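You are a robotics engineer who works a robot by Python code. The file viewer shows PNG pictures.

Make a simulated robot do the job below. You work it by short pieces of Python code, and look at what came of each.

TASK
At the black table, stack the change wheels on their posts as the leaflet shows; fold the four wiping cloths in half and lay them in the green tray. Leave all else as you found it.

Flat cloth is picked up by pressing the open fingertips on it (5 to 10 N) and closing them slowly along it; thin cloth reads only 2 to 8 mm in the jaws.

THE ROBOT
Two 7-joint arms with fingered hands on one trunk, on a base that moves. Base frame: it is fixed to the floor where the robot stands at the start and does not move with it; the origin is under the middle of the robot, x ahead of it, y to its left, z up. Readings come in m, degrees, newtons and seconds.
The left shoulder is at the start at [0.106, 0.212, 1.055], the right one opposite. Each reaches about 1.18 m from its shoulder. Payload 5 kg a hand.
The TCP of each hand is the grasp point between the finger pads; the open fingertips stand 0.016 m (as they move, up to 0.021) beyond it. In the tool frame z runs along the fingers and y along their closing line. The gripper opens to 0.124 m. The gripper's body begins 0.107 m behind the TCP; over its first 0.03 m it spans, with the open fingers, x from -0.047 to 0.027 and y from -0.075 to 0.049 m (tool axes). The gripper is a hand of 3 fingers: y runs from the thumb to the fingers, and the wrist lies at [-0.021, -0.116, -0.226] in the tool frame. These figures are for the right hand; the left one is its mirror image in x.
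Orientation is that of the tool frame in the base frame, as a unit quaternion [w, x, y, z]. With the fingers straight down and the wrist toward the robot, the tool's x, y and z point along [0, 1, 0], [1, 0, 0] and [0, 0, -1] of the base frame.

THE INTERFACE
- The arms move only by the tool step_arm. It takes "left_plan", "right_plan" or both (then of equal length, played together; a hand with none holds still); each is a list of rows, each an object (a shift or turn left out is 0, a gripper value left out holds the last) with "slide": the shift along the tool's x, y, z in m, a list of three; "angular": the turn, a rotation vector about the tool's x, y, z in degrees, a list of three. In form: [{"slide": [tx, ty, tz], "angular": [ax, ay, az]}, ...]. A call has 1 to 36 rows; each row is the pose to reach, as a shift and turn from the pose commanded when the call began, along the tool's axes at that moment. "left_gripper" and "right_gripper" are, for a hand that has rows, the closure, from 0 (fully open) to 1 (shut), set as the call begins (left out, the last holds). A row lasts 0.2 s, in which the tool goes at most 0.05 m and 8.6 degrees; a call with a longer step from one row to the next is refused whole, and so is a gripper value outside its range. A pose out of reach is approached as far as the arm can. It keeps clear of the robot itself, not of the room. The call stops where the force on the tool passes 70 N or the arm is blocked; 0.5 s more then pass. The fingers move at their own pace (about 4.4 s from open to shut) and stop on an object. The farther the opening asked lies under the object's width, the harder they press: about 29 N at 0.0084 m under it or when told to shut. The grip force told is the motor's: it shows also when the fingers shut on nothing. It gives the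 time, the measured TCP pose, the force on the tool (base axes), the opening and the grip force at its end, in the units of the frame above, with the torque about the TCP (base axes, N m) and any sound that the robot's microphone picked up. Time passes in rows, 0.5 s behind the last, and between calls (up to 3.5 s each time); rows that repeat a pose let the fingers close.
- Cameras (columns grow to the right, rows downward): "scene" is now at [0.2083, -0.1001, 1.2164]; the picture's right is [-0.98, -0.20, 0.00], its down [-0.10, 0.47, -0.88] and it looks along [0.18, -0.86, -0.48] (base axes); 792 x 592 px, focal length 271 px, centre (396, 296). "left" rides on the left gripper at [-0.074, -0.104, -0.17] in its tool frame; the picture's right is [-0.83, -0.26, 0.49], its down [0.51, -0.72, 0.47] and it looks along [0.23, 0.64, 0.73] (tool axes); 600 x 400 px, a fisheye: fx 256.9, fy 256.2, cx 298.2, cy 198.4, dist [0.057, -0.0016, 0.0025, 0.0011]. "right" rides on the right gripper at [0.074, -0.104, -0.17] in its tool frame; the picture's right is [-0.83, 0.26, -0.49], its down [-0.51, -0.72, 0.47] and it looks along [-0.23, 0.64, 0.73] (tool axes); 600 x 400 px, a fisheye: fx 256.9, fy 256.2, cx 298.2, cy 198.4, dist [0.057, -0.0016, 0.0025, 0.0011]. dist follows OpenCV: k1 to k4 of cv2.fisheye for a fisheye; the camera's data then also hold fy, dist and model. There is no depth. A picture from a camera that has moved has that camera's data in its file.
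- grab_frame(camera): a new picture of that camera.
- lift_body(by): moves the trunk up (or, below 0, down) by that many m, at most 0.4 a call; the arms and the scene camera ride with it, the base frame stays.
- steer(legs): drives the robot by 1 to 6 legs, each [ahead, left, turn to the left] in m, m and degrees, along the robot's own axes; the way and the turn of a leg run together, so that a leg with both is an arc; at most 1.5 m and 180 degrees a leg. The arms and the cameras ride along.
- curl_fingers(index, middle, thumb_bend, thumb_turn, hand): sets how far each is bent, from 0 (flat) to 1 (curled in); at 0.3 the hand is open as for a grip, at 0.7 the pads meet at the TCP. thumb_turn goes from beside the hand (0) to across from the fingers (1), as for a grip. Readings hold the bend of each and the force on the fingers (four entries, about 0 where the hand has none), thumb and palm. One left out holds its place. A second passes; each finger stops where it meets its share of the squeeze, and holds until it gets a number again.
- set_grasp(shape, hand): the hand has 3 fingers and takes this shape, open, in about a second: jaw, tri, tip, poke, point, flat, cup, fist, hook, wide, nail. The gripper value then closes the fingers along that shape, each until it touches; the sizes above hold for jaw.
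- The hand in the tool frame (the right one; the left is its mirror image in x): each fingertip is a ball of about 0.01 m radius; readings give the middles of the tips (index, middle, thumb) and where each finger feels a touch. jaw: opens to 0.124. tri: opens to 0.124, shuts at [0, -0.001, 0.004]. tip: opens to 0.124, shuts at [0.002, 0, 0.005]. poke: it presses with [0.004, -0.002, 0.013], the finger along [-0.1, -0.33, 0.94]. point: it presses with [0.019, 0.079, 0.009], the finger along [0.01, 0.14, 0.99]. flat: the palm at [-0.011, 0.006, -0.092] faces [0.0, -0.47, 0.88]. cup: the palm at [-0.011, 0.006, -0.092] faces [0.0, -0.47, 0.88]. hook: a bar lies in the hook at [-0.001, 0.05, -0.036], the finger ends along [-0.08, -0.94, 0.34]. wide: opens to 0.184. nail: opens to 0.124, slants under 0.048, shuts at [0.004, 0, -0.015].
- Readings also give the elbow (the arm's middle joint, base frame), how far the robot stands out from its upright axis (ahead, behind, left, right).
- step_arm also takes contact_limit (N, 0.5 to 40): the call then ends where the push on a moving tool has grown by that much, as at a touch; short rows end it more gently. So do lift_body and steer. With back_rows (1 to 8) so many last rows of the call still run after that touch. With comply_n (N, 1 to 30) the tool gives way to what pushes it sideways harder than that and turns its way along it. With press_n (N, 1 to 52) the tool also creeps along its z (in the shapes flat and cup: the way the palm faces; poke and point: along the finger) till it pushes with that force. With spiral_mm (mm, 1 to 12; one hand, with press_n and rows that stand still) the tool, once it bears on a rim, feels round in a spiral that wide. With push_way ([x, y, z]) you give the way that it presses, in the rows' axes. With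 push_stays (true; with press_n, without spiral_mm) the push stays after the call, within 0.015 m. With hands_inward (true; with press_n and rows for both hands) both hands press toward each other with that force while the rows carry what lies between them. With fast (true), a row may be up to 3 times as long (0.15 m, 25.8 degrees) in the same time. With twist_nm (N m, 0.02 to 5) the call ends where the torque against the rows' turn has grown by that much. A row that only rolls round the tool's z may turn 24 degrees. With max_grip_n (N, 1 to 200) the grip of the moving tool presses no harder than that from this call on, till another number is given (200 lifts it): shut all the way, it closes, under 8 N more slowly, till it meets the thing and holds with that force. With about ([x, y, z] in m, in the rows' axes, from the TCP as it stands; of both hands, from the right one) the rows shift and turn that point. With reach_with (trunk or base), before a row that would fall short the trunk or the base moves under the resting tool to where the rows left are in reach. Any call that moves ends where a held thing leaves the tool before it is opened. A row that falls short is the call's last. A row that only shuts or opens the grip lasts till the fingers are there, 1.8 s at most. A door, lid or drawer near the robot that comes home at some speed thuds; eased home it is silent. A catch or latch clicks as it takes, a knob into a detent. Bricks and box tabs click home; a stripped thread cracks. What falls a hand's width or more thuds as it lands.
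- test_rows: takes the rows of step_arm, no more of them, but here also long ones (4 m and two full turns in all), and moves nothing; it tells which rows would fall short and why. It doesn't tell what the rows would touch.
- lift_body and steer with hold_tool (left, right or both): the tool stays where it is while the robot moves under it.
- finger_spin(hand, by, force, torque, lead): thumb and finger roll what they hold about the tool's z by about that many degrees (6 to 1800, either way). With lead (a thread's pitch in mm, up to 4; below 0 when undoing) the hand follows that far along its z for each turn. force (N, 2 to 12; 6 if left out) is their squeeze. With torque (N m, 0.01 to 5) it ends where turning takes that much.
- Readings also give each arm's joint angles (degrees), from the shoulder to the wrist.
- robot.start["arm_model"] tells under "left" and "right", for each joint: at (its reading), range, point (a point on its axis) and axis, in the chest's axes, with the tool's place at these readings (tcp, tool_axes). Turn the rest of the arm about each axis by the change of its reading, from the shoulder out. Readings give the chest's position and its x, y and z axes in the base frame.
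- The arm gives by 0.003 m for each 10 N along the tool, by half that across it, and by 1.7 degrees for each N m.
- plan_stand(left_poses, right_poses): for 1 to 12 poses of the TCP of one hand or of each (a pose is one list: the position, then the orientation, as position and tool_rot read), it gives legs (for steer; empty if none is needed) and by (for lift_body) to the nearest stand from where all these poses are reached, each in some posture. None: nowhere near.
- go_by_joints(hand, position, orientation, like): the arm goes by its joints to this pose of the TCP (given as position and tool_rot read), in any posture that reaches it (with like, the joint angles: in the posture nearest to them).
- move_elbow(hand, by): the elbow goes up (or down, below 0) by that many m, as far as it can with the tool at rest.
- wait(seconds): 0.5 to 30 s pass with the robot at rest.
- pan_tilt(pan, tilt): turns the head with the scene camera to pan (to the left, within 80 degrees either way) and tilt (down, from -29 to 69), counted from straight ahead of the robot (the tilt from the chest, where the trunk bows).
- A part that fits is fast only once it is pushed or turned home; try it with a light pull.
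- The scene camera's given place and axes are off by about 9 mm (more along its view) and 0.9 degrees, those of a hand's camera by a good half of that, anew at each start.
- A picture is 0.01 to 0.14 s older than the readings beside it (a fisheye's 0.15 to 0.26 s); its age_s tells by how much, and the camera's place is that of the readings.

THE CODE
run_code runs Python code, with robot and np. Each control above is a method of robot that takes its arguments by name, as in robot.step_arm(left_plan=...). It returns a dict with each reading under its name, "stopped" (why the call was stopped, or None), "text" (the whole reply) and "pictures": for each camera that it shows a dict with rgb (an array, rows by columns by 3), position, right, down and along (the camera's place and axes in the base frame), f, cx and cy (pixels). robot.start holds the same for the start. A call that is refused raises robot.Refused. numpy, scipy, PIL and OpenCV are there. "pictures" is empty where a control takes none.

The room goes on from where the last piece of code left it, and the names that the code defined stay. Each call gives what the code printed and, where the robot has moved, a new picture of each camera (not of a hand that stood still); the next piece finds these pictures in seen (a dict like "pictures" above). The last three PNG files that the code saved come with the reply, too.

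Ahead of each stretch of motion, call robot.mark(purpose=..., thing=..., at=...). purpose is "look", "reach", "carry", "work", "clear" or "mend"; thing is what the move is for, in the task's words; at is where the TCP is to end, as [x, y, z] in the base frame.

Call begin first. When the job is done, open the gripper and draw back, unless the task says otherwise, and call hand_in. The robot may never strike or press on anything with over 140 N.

Request:
begin()

```text
The code runs in /workdir/runs/start0.
time: 0.0
left_position: [0.755, -0.0274, 0.9415]
left_tool_rot: [-0.003, 0.705, 0.71, 0.002]
left_contact_force: [0.0, 0.0, 0.0]
left_ft_torque: [0.0, 0.0, 0.0]
left_width: 0.1237
left_grip_force: 0.0
left_shape: jaw
left_bend: [0.3, 0.3, 0.3, 0.97]
left_finger forces: [0.0, 0.0, 0.0, 0.1, 0.0, 0.0]
left_fingertips: [[-0.0083, 0.0704, 0.0044], [0.0163, 0.0712, 0.0046], [-0.0001, -0.0716, 0.0023]]
left_joint angles: [104.6, 17.1, -47.6, 109.9, 36.3, -115.5, 57.3]
left_elbow: [0.5431, 0.3271, 0.8951]
right_position: [0.1161, -0.5943, 1.0192]
right_tool_rot: [-0.004, 0.706, 0.708, -0.001]
right_contact_force: [0.0, 0.0, 0.0]
right_ft_torque: [0.0, 0.0, 0.0]
right_width: 0.1237
right_grip_force: 0.1
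right_shape: jaw
right_bend: [0.3, 0.3, 0.3, 0.97]
right_finger forces: [0.1, 0.0, 0.1, 0.0, 0.1, 0.1]
right_fingertips: [[0.0097, 0.0702, 0.0038], [-0.0159, 0.0722, 0.0054], [-0.0001, -0.0716, 0.0021]]
right_joint angles: [-42.7, 23.4, 120.8, 129.4, 121.2, -88.3, -21.0]
right_elbow: [-0.3178, -0.4301, 1.0022]
trunk travel left (down, up): [-0.243, 0.32]
robot x, y, heading: [-0.0022, 0.0006, 0.1]
stands out: [0.85, 0.41, 0.41, 0.67]
chest position: [0.0902, -0.0, 1.067]
chest axes: [[0.7909, 0.0, -0.6119], [0.0, 1.0, 0.0], [0.6119, 0.0, 0.7909]]
head pan, tilt: [-78.2, 28.5]
at 0 s; pictures: scene, right, left
```

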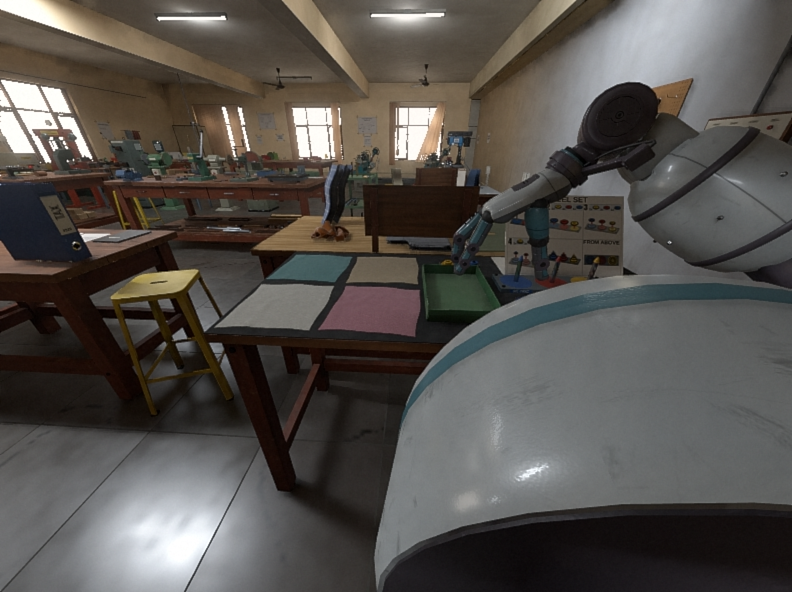

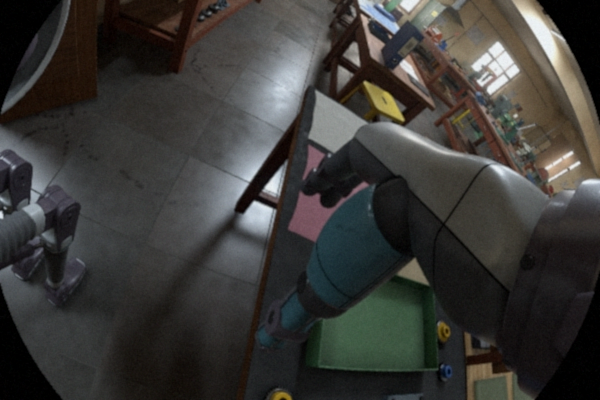

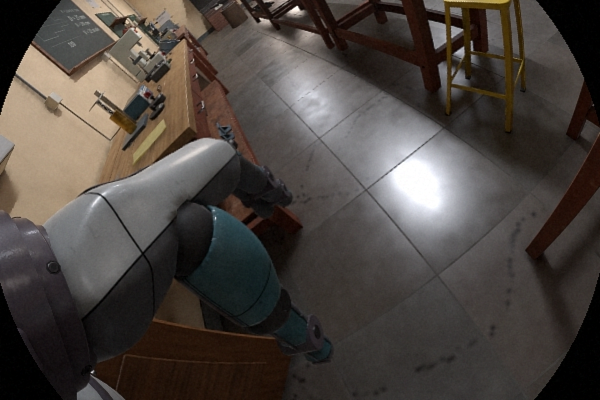

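```python
import os, json
print(os.getcwd(), os.listdir('.'))
s=robot.start
for k,v in s.items():
    if k not in('pictures','text'): print(k, v)
for c,p in s['pictures'].items():
    print(c,{k:(v if k!='rgb' else v.shape) for k,v in p.items()})
print([m for m in dir(robot) if not m.startswith('_')])
```

```text
/workdir/runs/start0 ['now.json', '.link', '.new', '.mark', '.shown', 'printed.txt', 'pics']
stopped None
time 0.0
left_position [0.755, -0.0274, 0.9415]
left_tool_rot [-0.003, 0.705, 0.71, 0.002]
left_contact_force [0.0, 0.0, 0.0]
left_ft_torque [0.0, 0.0, 0.0]
left_width 0.1237
left_grip_force 0.0
left_shape jaw
left_bend [0.3, 0.3, 0.3, 0.97]
left_finger forces [0.0, 0.0, 0.0, 0.1, 0.0, 0.0]
left_fingertips [[-0.0083, 0.0704, 0.0044], [0.0163, 0.0712, 0.0046], [-0.0001, -0.0716, 0.0023]]
left_joint angles [104.6, 17.1, -47.6, 109.9, 36.3, -115.5, 57.3]
left_elbow [0.5431, 0.3271, 0.8951]
right_position [0.1161, -0.5943, 1.0192]
right_tool_rot [-0.004, 0.706, 0.708, -0.001]
right_contact_force [0.0, 0.0, 0.0]
right_ft_torque [0.0, 0.0, 0.0]
right_width 0.1237
right_grip_force 0.1
right_shape jaw
right_bend [0.3, 0.3, 0.3, 0.97]
right_finger forces [0.1, 0.0, 0.1, 0.0, 0.1, 0.1]
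right_fingertips [[0.0097, 0.0702, 0.0038], [-0.0159, 0.0722, 0.0054], [-0.0001, -0.0716, 0.0021]]
right_joint angles [-42.7, 23.4, 120.8, 129.4, 121.2, -88.3, -21.0]
right_elbow [-0.3178, -0.4301, 1.0022]
trunk travel left (down, up) [-0.243, 0.32]
robot x, y, heading [-0.0022, 0.0006, 0.1]
stands out [0.85, 0.41, 0.41, 0.67]
chest position [0.0902, -0.0, 1.067]
chest axes [[0.7909, 0.0, -0.6119], [0.0, 1.0, 0.0], [0.6119, 0.0, 0.7909]]
head pan, tilt [-78.2, 28.5]
arm_model {'left': {'at': [104.65, 17.11, -47.56, 109.89, 36.3, -115.47, 57.31], 'range': [[-66.0, 170.0], [-23.0, 147.0], [-147.0, 147.0], [2.0, 144.0], [-164.0, 164.0], [-115.0, 115.0], [-172.0, 172.0]], 'point': [[0.02, 0.1279, 0.0], [0.02, 0.2117, 0.0], [0.1527, 0.2539, 0.0347], [0.4638, 0.3271, 0.141], [0.4563, 0.2206, 0.2403], [0.373, -0.0086, 0.4154], [0.426, -0.0081, 0.4009]], 'axis': [[0.0, -1.0, 0.0], [-0.2528, 0.0, 0.9675], [-0.9247, -0.2942, -0.2417], [0.3787, -0.6449, -0.6638], [0.2774, 0.7633, -0.5834], [-0.2175, -0.5416, -0.812], [-0.9642, -0.0103, 0.2651]], 'slides': [False, False, False, False, False, False, False], 'tcp': [0.6026, -0.0275, 0.3075], 'tool_axes': [[-0.0104, 0.9999, 0.0011], [0.792, 0.0076, 0.6105], [0.6105, 0.0072, -0.792]]}, 'right': {'at': [-42.65, 23.43, 120.84, 129.35, 121.18, -88.31, -20.97], 'range': [[-66.0, 170.0], [-23.0, 147.0], [-147.0, 147.0], [2.0, 144.0], [-164.0, 164.0], [-115.0, 115.0], [-172.0, 172.0]], 'point': [[0.02, -0.128, 0.0], [0.02, -0.2117, 0.0], [-0.0692, -0.2688, -0.0969], [-0.2827, -0.4303, -0.3014], [-0.2635, -0.5097, -0.1806], [-0.1789, -0.6169, 0.0868], [-0.126, -0.6166, 0.072]], 'axis': [[0.0, -1.0, 0.0], [-0.7355, 0.0, 0.6775], [-0.6217, -0.3976, -0.6748], [-0.7696, 0.4704, 0.4318], [0.2815, -0.357, 0.8907], [-0.0918, -0.934, -0.3454], [0.963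, 0.0049, -0.2694]], 'slides': [False, False, False, False, False, False, False], 'tcp': [0.0499, -0.5943, -0.0221], 'tool_axes': [[-0.0049, 1.0, 0.0007], [0.7947, 0.0035, 0.607], [0.607, 0.0035, -0.7947]]}}
scene {'position': array([ 0.2083, -0.1001,  1.2164]), 'right': array([-0.9788, -0.2048,  0.    ]), 'down': array([-0.0978,  0.4675, -0.8785]), 'along': array([ 0.1799, -0.8599, -0.4777]), 'f': 271.1, 'cx': 396.0, 'cy': 296.0, 'age_s': 0.036, 'rgb': (592, 792, 3)}
right {'position': array([ 0.0127, -0.5209,  1.1902]), 'right': array([ 0.2685, -0.8312,  0.4867]), 'down': array([-0.7226, -0.5079, -0.4689]), 'along': array([ 0.637 , -0.2258, -0.737 ]), 'f': 256.9, 'cx': 298.2, 'cy': 198.4, 'fy': 256.2, 'dist': array([ 0.057 , -0.0016,  0.0025,  0.0011]), 'model': 'fisheye', 'age_s': 0.185, 'rgb': (400, 600, 3)}
left {'position': array([ 0.6521, -0.104 ,  1.1098]), 'right': array([-0.2561, -0.8281, -0.4985]), 'down': array([-0.7267,  0.5051, -0.4656]), 'along': array([ 0.6374,  0.243 , -0.7312]), 'f': 256.9, 'cx': 298.2, 'cy': 198.4, 'fy': 256.2, 'dist': array([ 0.057 , -0.0016,  0.0025,  0.0011]), 'model': 'fisheye', 'age_s': 0.231, 'rgb': (400, 600, 3)}
['Refused', 'start']
at 0 s; pictures: none, as the robot has not moved
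```

```python
from PIL import Image
import cv2
from scipy.spatial.transform import Rotation as Rot
def crop(p,box,scale,name):
    im=Image.fromarray(p['rgb'] if isinstance(p,dict) else p).crop(box)
    im=im.resize((int(im.width*scale),int(im.height*scale)),Image.BICUBIC); im.save(name)
P=robot.start['pictures']
crop(P['scene'],(190,170,650,370),3,'a.png')
crop(P['scene'],(470,180,640,310),7,'b.png')
crop(P['right'],(200,60,560,400),3,'c.png')
def ray(p,u,v):
    if p.get('model')=='fisheye':
        K=np.array([[p['f'],0,p['cx']],[0,p['fy'],p['cy']],[0,0,1]])
        xd=(u-p['cx'])/p['f']; yd=(v-p['cy'])/p['fy']; td=np.hypot(xd,yd); th=td; k=p['dist']
        for i in range(20):
            th=td/(1+k[0]*th**2+k[1]*th**4+k[2]*th**6+k[3]*th**8)
        s=np.sin(th)/max(td,1e-9); d=np.array([xd*s,yd*s,np.cos(th)])
    else:
        d=np.array([(u-p['cx'])/p['f'],(v-p['cy'])/p['f'],1])
    w=d[0]*np.array(p['right'])+d[1]*np.array(p['down'])+d[2]*np.array(p['along'])
    return w/np.linalg.norm(w)
def onz(p,u,v,z):
    r=ray(p,u,v); o=np.array(p['position']); return o+r*(z-o[2])/r[2]
def proj(p,X):
    X=np.atleast_2d(np.array(X,float))-np.array(p['position'])
    x=X@np.array(p['right']); y=X@np.array(p['down']); z=X@np.array(p['along'])
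    if p.get('model')=='fisheye':
        r=np.hypot(x,y); th=np.arctan2(r,z); k=p['dist']
        td=th*(1+k[0]*th**2+k[1]*th**4+k[2]*th**6+k[3]*th**8)
        return np.stack([p['cx']+p['f']*td*x/np.maximum(r,1e-9),p['cy']+p['fy']*td*y/np.maximum(r,1e-9)],1)
    return np.stack([p['cx']+p['f']*x/z,p['cy']+p['f']*y/z],1)
def tri(obs):
    A=np.zeros((3,3));b=np.zeros(3)
    for p,u,v in obs:
        r=ray(p,u,v);M=np.eye(3)-np.outer(r,r);A+=M;b+=M@np.array(p['position'])
    X=np.linalg.solve(A,b)
    return X,[ (proj(p,X)[0]-[u,v]).round(1).tolist() for p,u,v in obs]
print(tri([(P['scene'],205,333),(P['right'],310,86)]))
print(tri([(P['scene'],415,336),(P['right'],289,229)]))
print(onz(P['scene'],285,489,0))
```

```text
(array([ 0.79362048, -0.54616987,  0.80230345]), [[0.9, 1.7], [1.1, -1.0]])
(array([ 0.27238422, -0.6442973 ,  0.80420824]), [[0.5, 0.7], [0.9, -0.7]])
[ 0.77181794 -0.58884262  0.        ]
at 0 s; pictures: a.png, b.png, c.png
```

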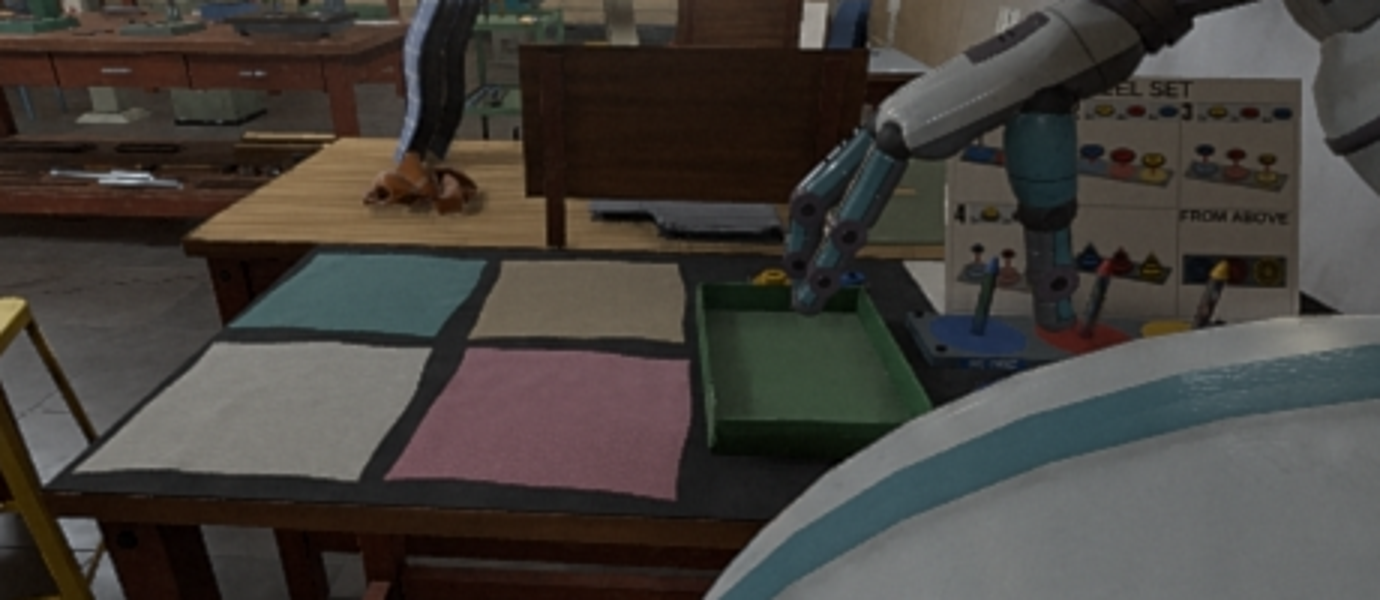

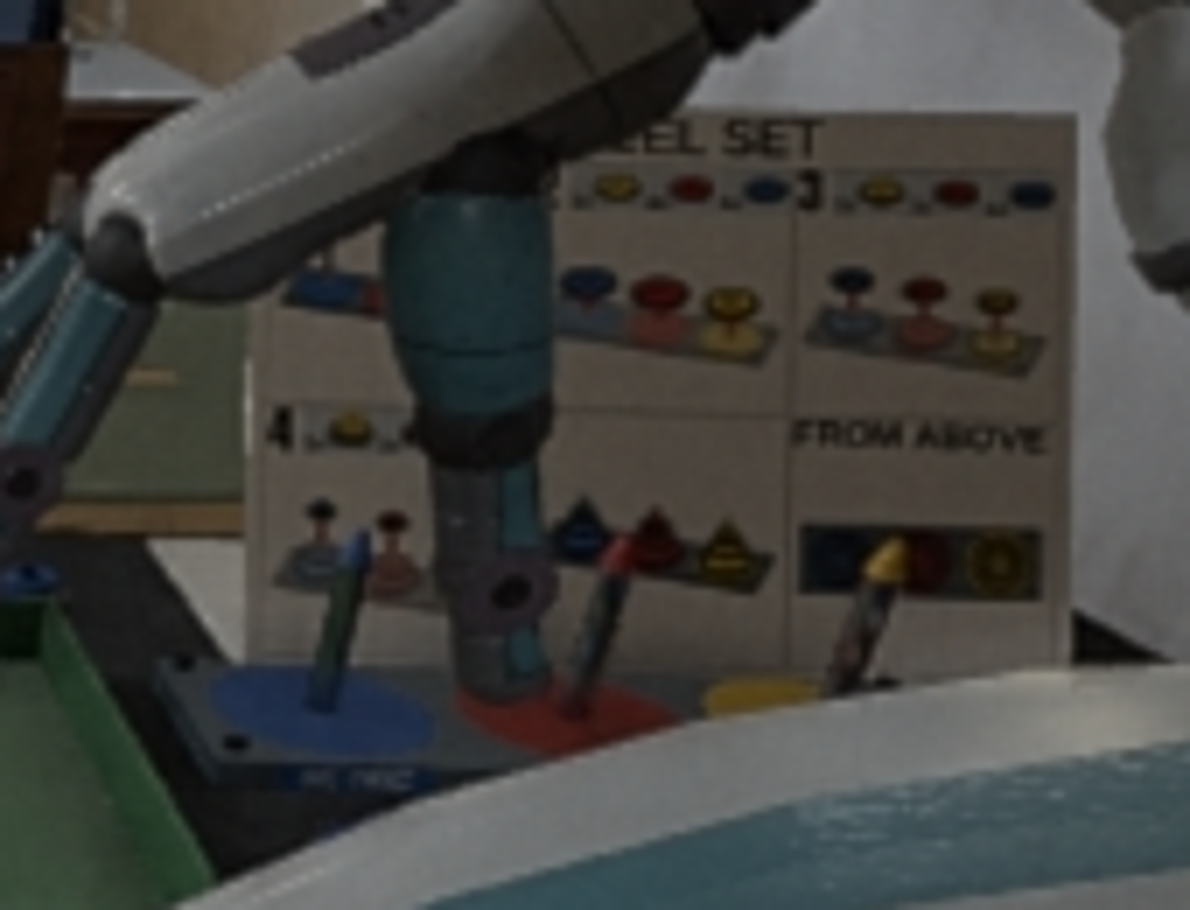

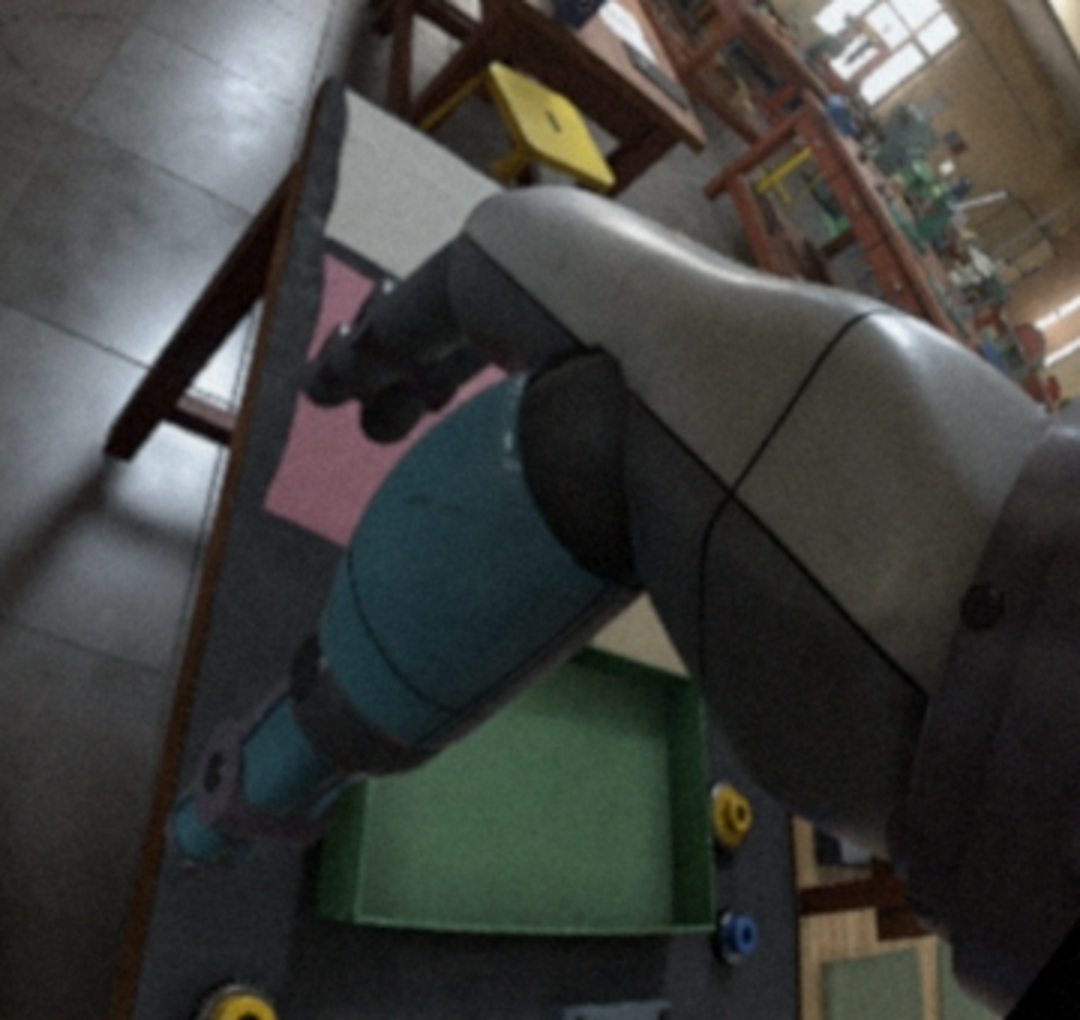

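```python
S=P['scene']
for n,(u,v) in dict(edgeL=(205,333),edgeM=(440,344),farL=(293,253),farR=(490,256),white1=(215,327),white2=(310,330),white3=(334,286),white4=(261,284),
   pink1=(318,329),pink2=(415,336),pink3=(420,290),pink4=(346,286),teal1=(266,279),teal2=(335,282),teal3=(352,257),teal4=(296,255),
   tan1=(346,282),tan2=(418,284),tan3=(417,258),tan4=(357,257),trayn=(427,320),postb=(516,281),postr=(552,282),leafL=(505,277),leafR=(623,277)).items():
    print(n,onz(S,u,v,0.80).round(3))
R=P['right']
for n,(u,v) in dict(e1=(309,90),e2=(285,200),e3=(245,395),far=(465,350),far2=(466,398),y1=(279,398),y2=(443,331),b=(446,372)).items():
    print(n,onz(R,u,v,0.80).round(3))
L=P['left']
for n,(u,v) in dict(a=(535,255),st=(508,131),st2=(447,112),bench=(302,226),leg=(432,90),desk=(278,340)).items():
    print(n,onz(L,u,v,0.0).round(3))
for n,(u,v) in dict(a=(242,211),b=(175,72),c=(97,95),d=(0,125)).items():
    print(n,onz(R,u,v,0.0).round(3))
crop(L,(0,0,600,400),2,'a.png');crop(R,(0,0,600,400),2,'b.png')
```

```text
edgeL [ 0.805 -0.554  0.8  ]
edgeM [ 0.211 -0.633  0.8  ]
farL [ 0.906 -1.154  0.8  ]
farR [ 0.035 -1.296  0.8  ]
white1 [ 0.8   -0.582  0.8  ]
white2 [ 0.547 -0.622  0.8  ]
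white3 [ 0.589 -0.877  0.8  ]
white4 [ 0.846 -0.839  0.8  ]
pink1 [ 0.529 -0.63   0.8  ]
pink2 [ 0.275 -0.652  0.8  ]
pink3 [ 0.295 -0.907  0.8  ]
pink4 [ 0.549 -0.885  0.8  ]
teal1 [ 0.854 -0.879  0.8  ]
teal2 [ 0.599 -0.907  0.8  ]
teal3 [ 0.626 -1.16   0.8  ]
teal4 [ 0.879 -1.133  0.8  ]
tan1 [ 0.56  -0.915  0.8  ]
tan2 [ 0.308 -0.951  0.8  ]
tan3 [ 0.347 -1.206  0.8  ]
tan4 [ 0.605 -1.164  0.8  ]
trayn [ 0.253 -0.731  0.8  ]
postb [-0.032 -1.048  0.8  ]
postr [-0.156 -1.065  0.8  ]
leafL [ 1.000e-03 -1.076e+00  8.000e-01]
leafR [-0.425 -1.165  0.8  ]
e1 [ 0.761 -0.549  0.8  ]
e2 [ 0.328 -0.616  0.8  ]
e3 [-0.019 -0.668  0.8  ]
far [ 0.19  -1.259  0.8  ]
far2 [ 0.055 -1.276  0.8  ]
y1 [-0.009 -0.722  0.8  ]
y2 [ 0.219 -1.136  0.8  ]
b [ 0.115 -1.159  0.8  ]
a [ 0.73  -0.576  0.   ]
st [ 1.278 -0.897  0.   ]
st2 [ 1.593 -0.734  0.   ]
bench [1.433 0.297 0.   ]
leg [ 1.809 -0.789  0.   ]
desk [0.903 0.605 0.   ]
a [ 0.755 -0.612  0.   ]
b [1.461 0.321 0.   ]
c [0.91  0.534 0.   ]
d [0.386 0.822 0.   ]
at 0 s; pictures: a.png, b.png
```

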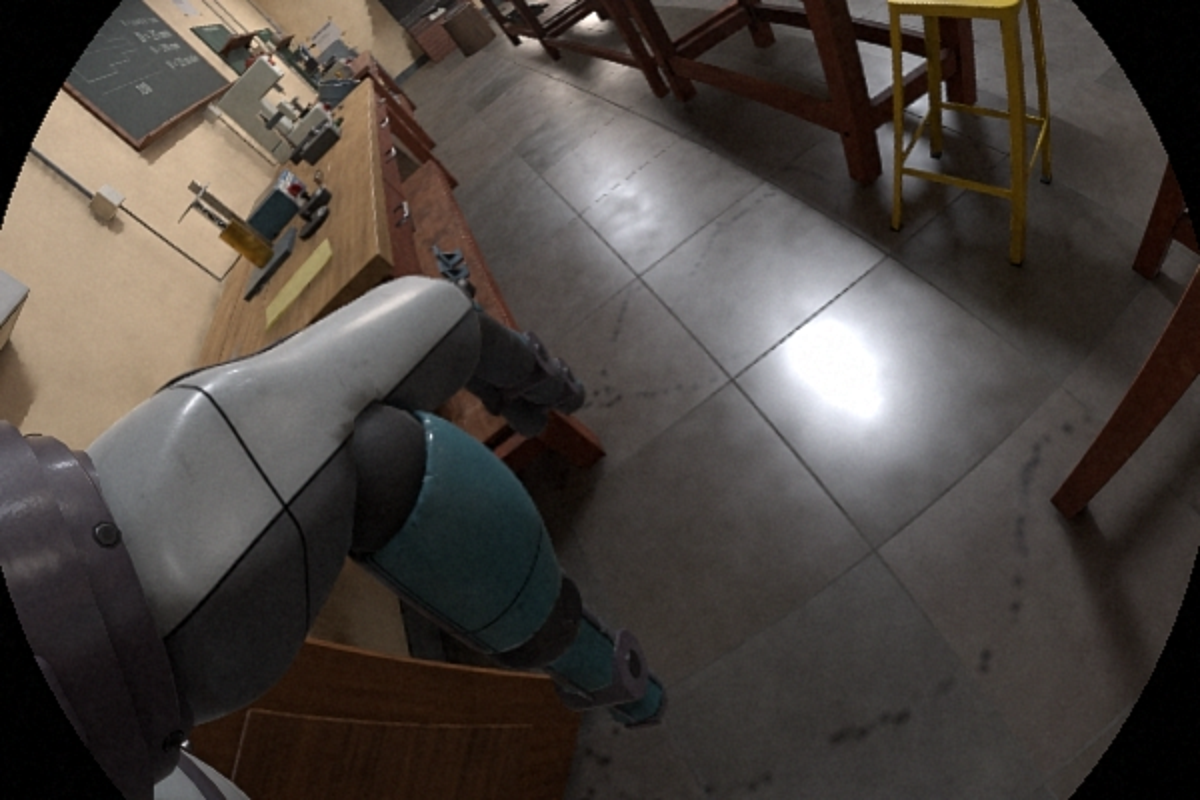

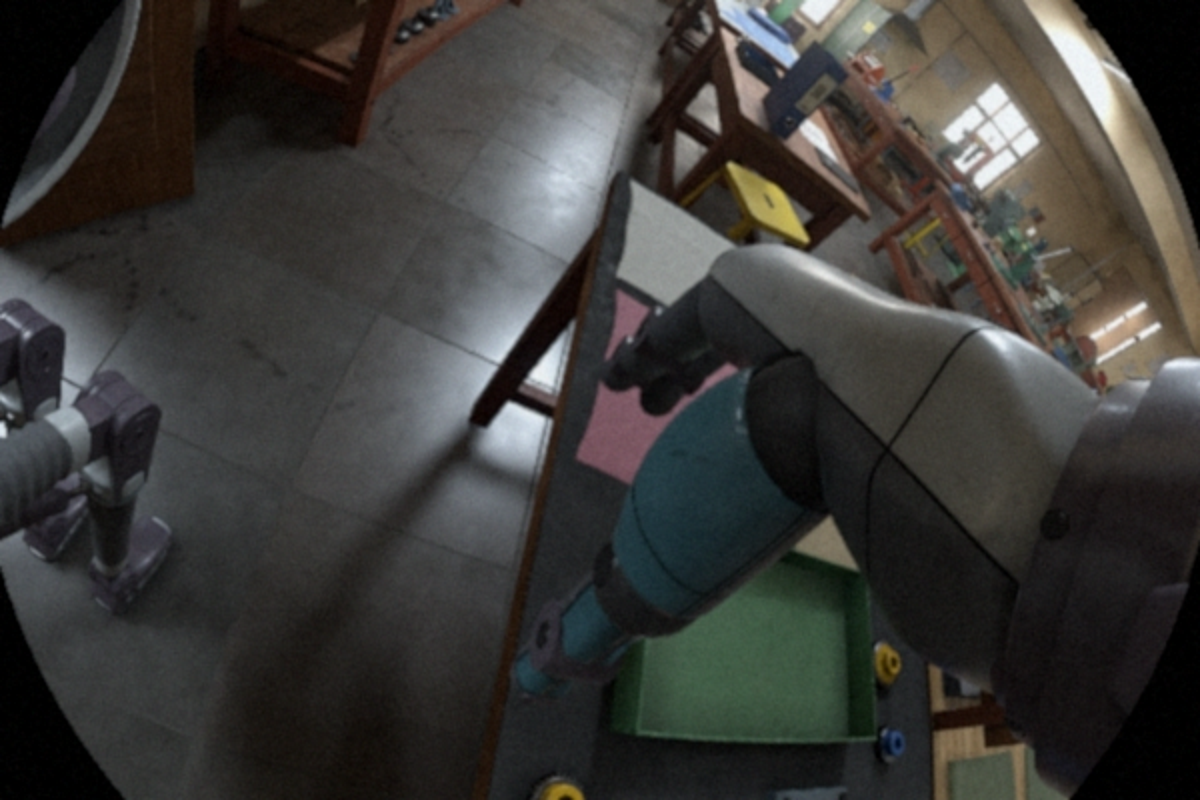

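```python
im=np.clip((S['rgb']/255.)**0.6*255,0,255).astype(np.uint8)
crop(im,(440,0,792,330),3,'a.png')
for u,v in [(626,269),(634,274),(625,272)]: print(onz(S,u,v,0).round(2),onz(S,u,v,0.1).round(2),onz(S,u,v,0.8).round(2))
# wall/ceiling line vanishing direction
for u,v in [(481,98),(560,40),(608,0),(481,180)]: print(ray(S,u,v).round(3))
```

```text
[-1.79 -3.47  0.  ] [-1.62 -3.19  0.1 ] [-0.48 -1.25  0.8 ]
[-1.8  -3.33  0.  ] [-1.64 -3.06  0.1 ] [-0.48 -1.2   0.8 ]
[-1.73 -3.37  0.  ] [-1.57 -3.1   0.1 ] [-0.46 -1.22  0.8 ]
[-0.043 -0.991  0.128]
[-0.213 -0.949  0.234]
[-0.286 -0.914  0.288]
[-0.075 -0.993 -0.09 ]
at 0 s; pictures: a.png
```

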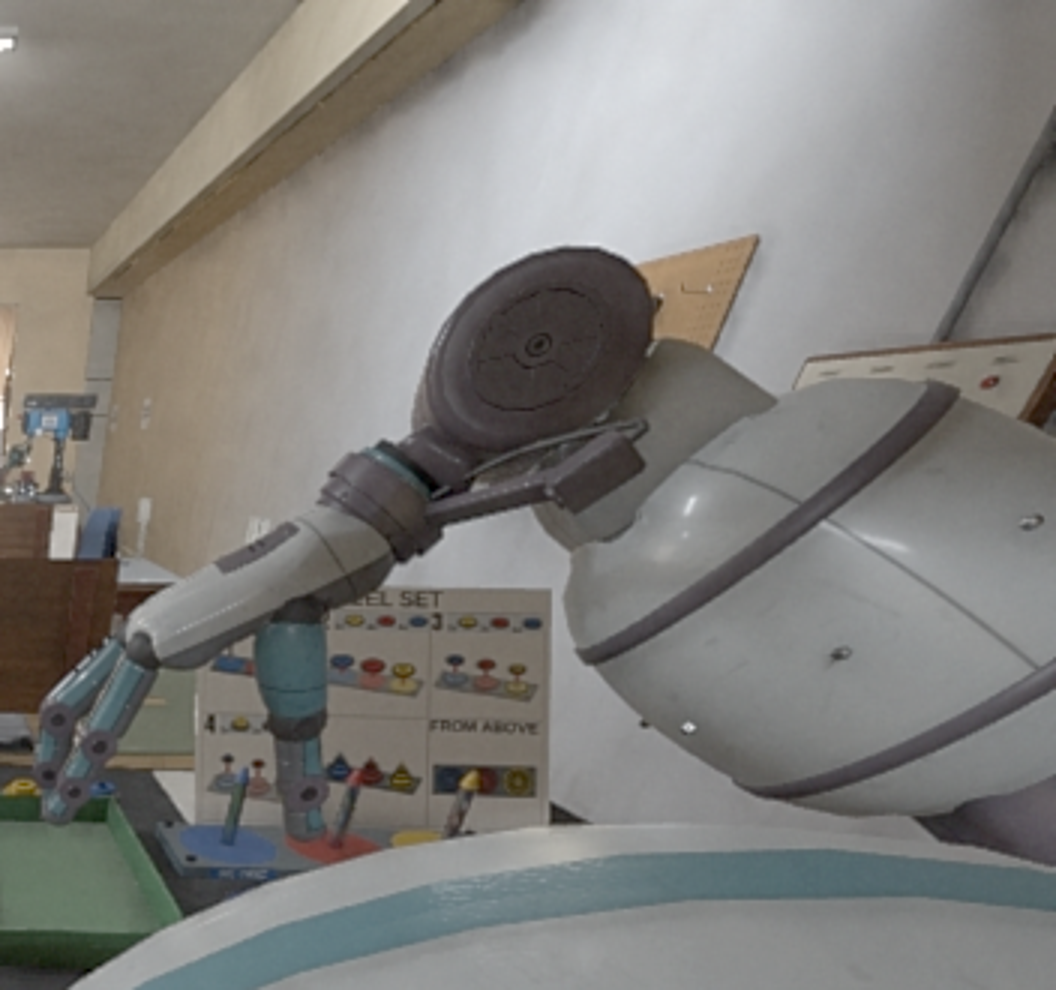

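```python
def show(r,keys=None):
    for k,v in r.items():
        if k in('pictures','text','arm_model'): continue
        if keys is None or any(x in k for x in keys): print(k,v)
robot.mark(purpose='look',thing='black table with the change wheels',at=[0.116,-0.594,1.32])
r=robot.lift_body(by=0.30); show(r)
```

```text
stopped None
time 4.2
left_position [0.7561, -0.0277, 1.2387]
left_tool_rot [-0.004, 0.704, 0.71, 0.001]
left_contact_force [0.2, -0.1, 0.9]
left_ft_torque [0.04, 0.08, 0.0]
left_width 0.1237
left_grip_force 0.1
left_shape jaw
left_bend [0.3, 0.3, 0.3, 0.97]
left_finger forces [0.1, 0.1, 0.0, 0.0, 0.1, 0.1]
left_fingertips [[-0.0083, 0.0704, 0.0044], [0.0163, 0.0712, 0.0046], [-0.0001, -0.0716, 0.0023]]
left_joint angles [76.3, 11.0, -41.1, 96.8, 27.1, -110.4, 44.9]
left_elbow [0.4621, 0.2802, 1.181]
right_position [0.1174, -0.5939, 1.318]
right_tool_rot [-0.007, 0.706, 0.708, -0.002]
right_contact_force [0.2, 0.1, 0.2]
right_ft_torque [-0.03, 0.04, -0.01]
right_width 0.1237
right_grip_force 0.2
right_shape jaw
right_bend [0.3, 0.3, 0.3, 0.97]
right_finger forces [0.0, 0.0, 0.0, 0.0, 0.0, 0.0]
right_fingertips [[0.0097, 0.0702, 0.0038], [-0.0159, 0.0722, 0.0054], [-0.0001, -0.0716, 0.0021]]
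right_joint angles [-57.2, 38.4, 117.2, 131.4, 110.9, -94.9, -6.3]
right_elbow [-0.3149, -0.534, 1.2479]
trunk travel left (down, up) [-0.543, 0.02]
robot x, y, heading [-0.0021, 0.0006, 0.1]
stands out [0.85, 0.41, 0.36, 0.68]
chest position [0.0035, 0.0001, 1.3643]
chest axes [[0.9791, 0.0001, -0.2032], [-0.0001, 1.0, 0.0], [0.2032, 0.0001, 0.9791]]
head pan, tilt [-78.2, 28.5]
at 4 s; pictures: scene, right, left
```

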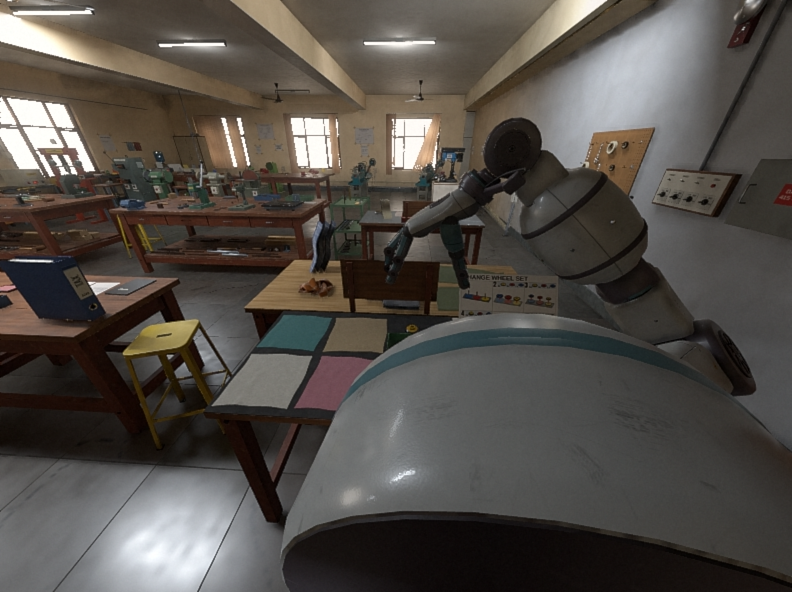

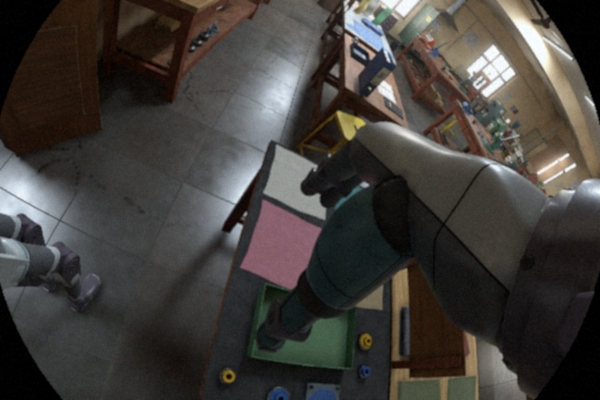

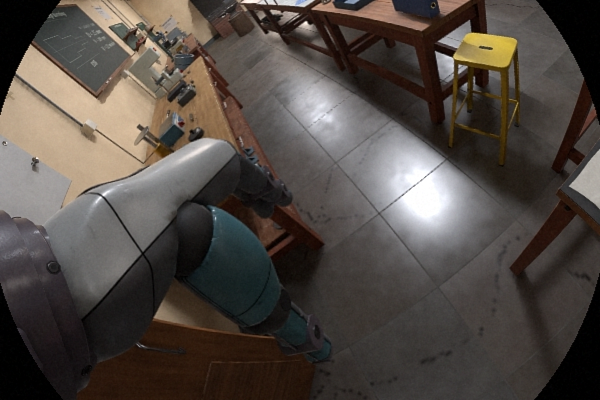

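```python
S1=seen['scene']; R1=seen['right']
print(tri([(S,709,119),(S1,667,168)]))
print(tri([(S,692,79),(S1,655,128)]))
print(tri([(S,623,197),(S1,559,276)]))
print(tri([(S1,205,412),(R1,272,141),(S,205,333),(R,310,86)]))
for n,(u,v) in dict(e1=(272,141),e2=(240,250),e3=(201,398),y1=(228,376),y2=(365,341),b=(365,372),b2=(279,395)).items():
    print(n,onz(R1,u,v,0.80).round(3))
```

```text
(array([-1.58281439, -2.93488711,  1.41070142]), [[-0.2, -0.0], [0.2, 0.1]])
(array([-1.56345401, -3.28320379,  1.70833427]), [[0.3, 0.1], [-0.2, -0.1]])
(array([-0.3986501 , -1.30797501,  1.05872476]), [[0.0, 0.0], [-0.0, -0.0]])
(array([ 0.79335971, -0.54605128,  0.8030251 ]), [[0.7, 1.4], [0.8, -0.6], [0.8, 1.5], [1.2, -1.1]])
e1 [ 0.791 -0.545  0.8  ]
e2 [ 0.32  -0.619  0.8  ]
e3 [-0.088 -0.677  0.8  ]
y1 [-0.012 -0.72   0.8  ]
y2 [ 0.216 -1.126  0.8  ]
b [ 0.113 -1.151  0.8  ]
b2 [-0.02  -0.871  0.8  ]
at 4 s; pictures: none, as the robot has not moved
```

```python
def twist(dx,dy,dth):
    th=np.radians(dth)
    if abs(th)<1e-6: return [dx,dy,dth]
    V=np.array([[np.sin(th),-(1-np.cos(th))],[1-np.cos(th),np.sin(th)]])/th
    a=np.linalg.solve(V,[dx,dy]); return [float(a[0]),float(a[1]),dth]
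leg=twist(-0.18,-0.2,-81.8);print(leg)
robot.mark(purpose='reach',thing='black table with the change wheels',at=[-0.1,-0.95,1.24])
r=robot.steer(legs=[leg]); show(r,['stopped','robot','position','stands'])
r=robot.pan_tilt(pan=0,tilt=38); show(r,['stopped','head'])
```

```text
[-0.005566295842967564, -0.2933069491497156, -81.8]
stopped None
left_position [-0.0796, -0.9532, 1.2411]
right_position [-0.745, -0.4178, 1.3195]
robot x, y, heading [-0.1817, -0.2079, -80.1]
stands out [0.85, 0.41, 0.36, 0.68]
chest position [-0.1782, -0.2065, 1.3643]
stopped None
robot x, y, heading [-0.1819, -0.2079, -80.1]
head pan, tilt [0.0, 38.0]
at 10 s; pictures: scene, right, left
```

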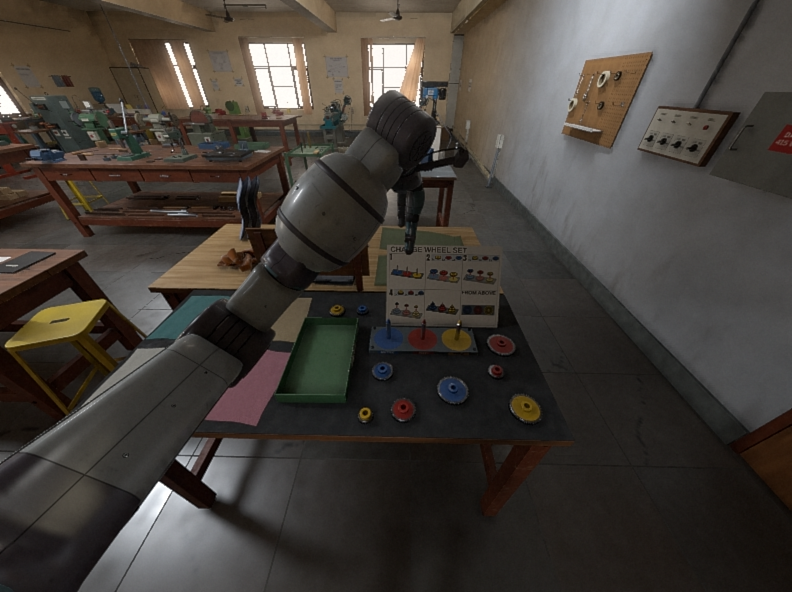

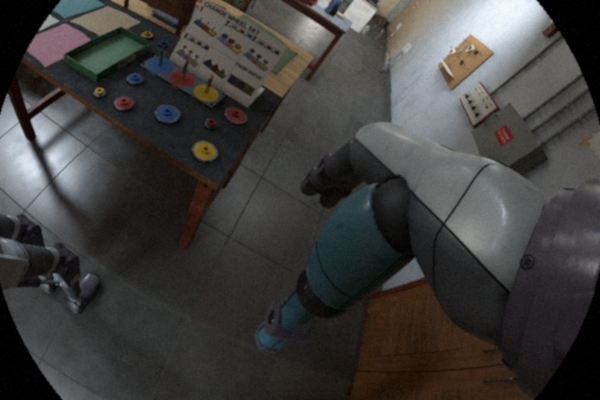

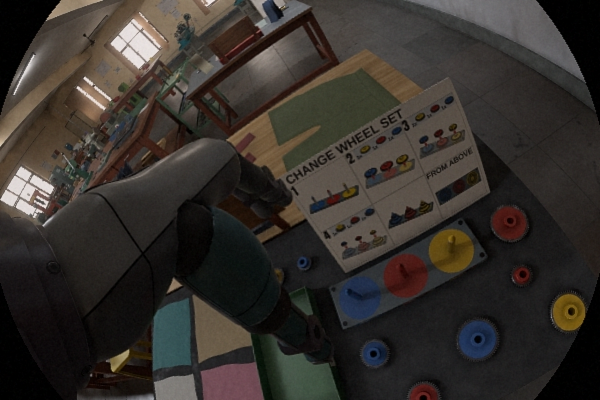

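```python
def avg(cam,n=6):
    ps=[robot.grab_frame(camera=cam) for i in range(n)]
    ps=[(p['pictures'][cam] if 'pictures' in p else p) for p in ps]
    q=dict(ps[-1]); q['rgb']=np.mean([p['rgb'].astype(float) for p in ps],0).round().astype(np.uint8); return q
def bright(p,g=0.65):
    a=p['rgb'] if isinstance(p,dict) else p
    return np.clip((a/255.)**g*255,0,255).astype(np.uint8)
S2=avg('scene');L2=avg('left');R2=avg('right')
crop(bright(S2),(270,235,580,450),4.5,'a.png')
crop(bright(L2),(275,70,500,280),6,'b.png')
crop(bright(L2),(260,190,600,400),4,'c.png')
```

```text
at 10 s; pictures: a.png, b.png, c.png
```

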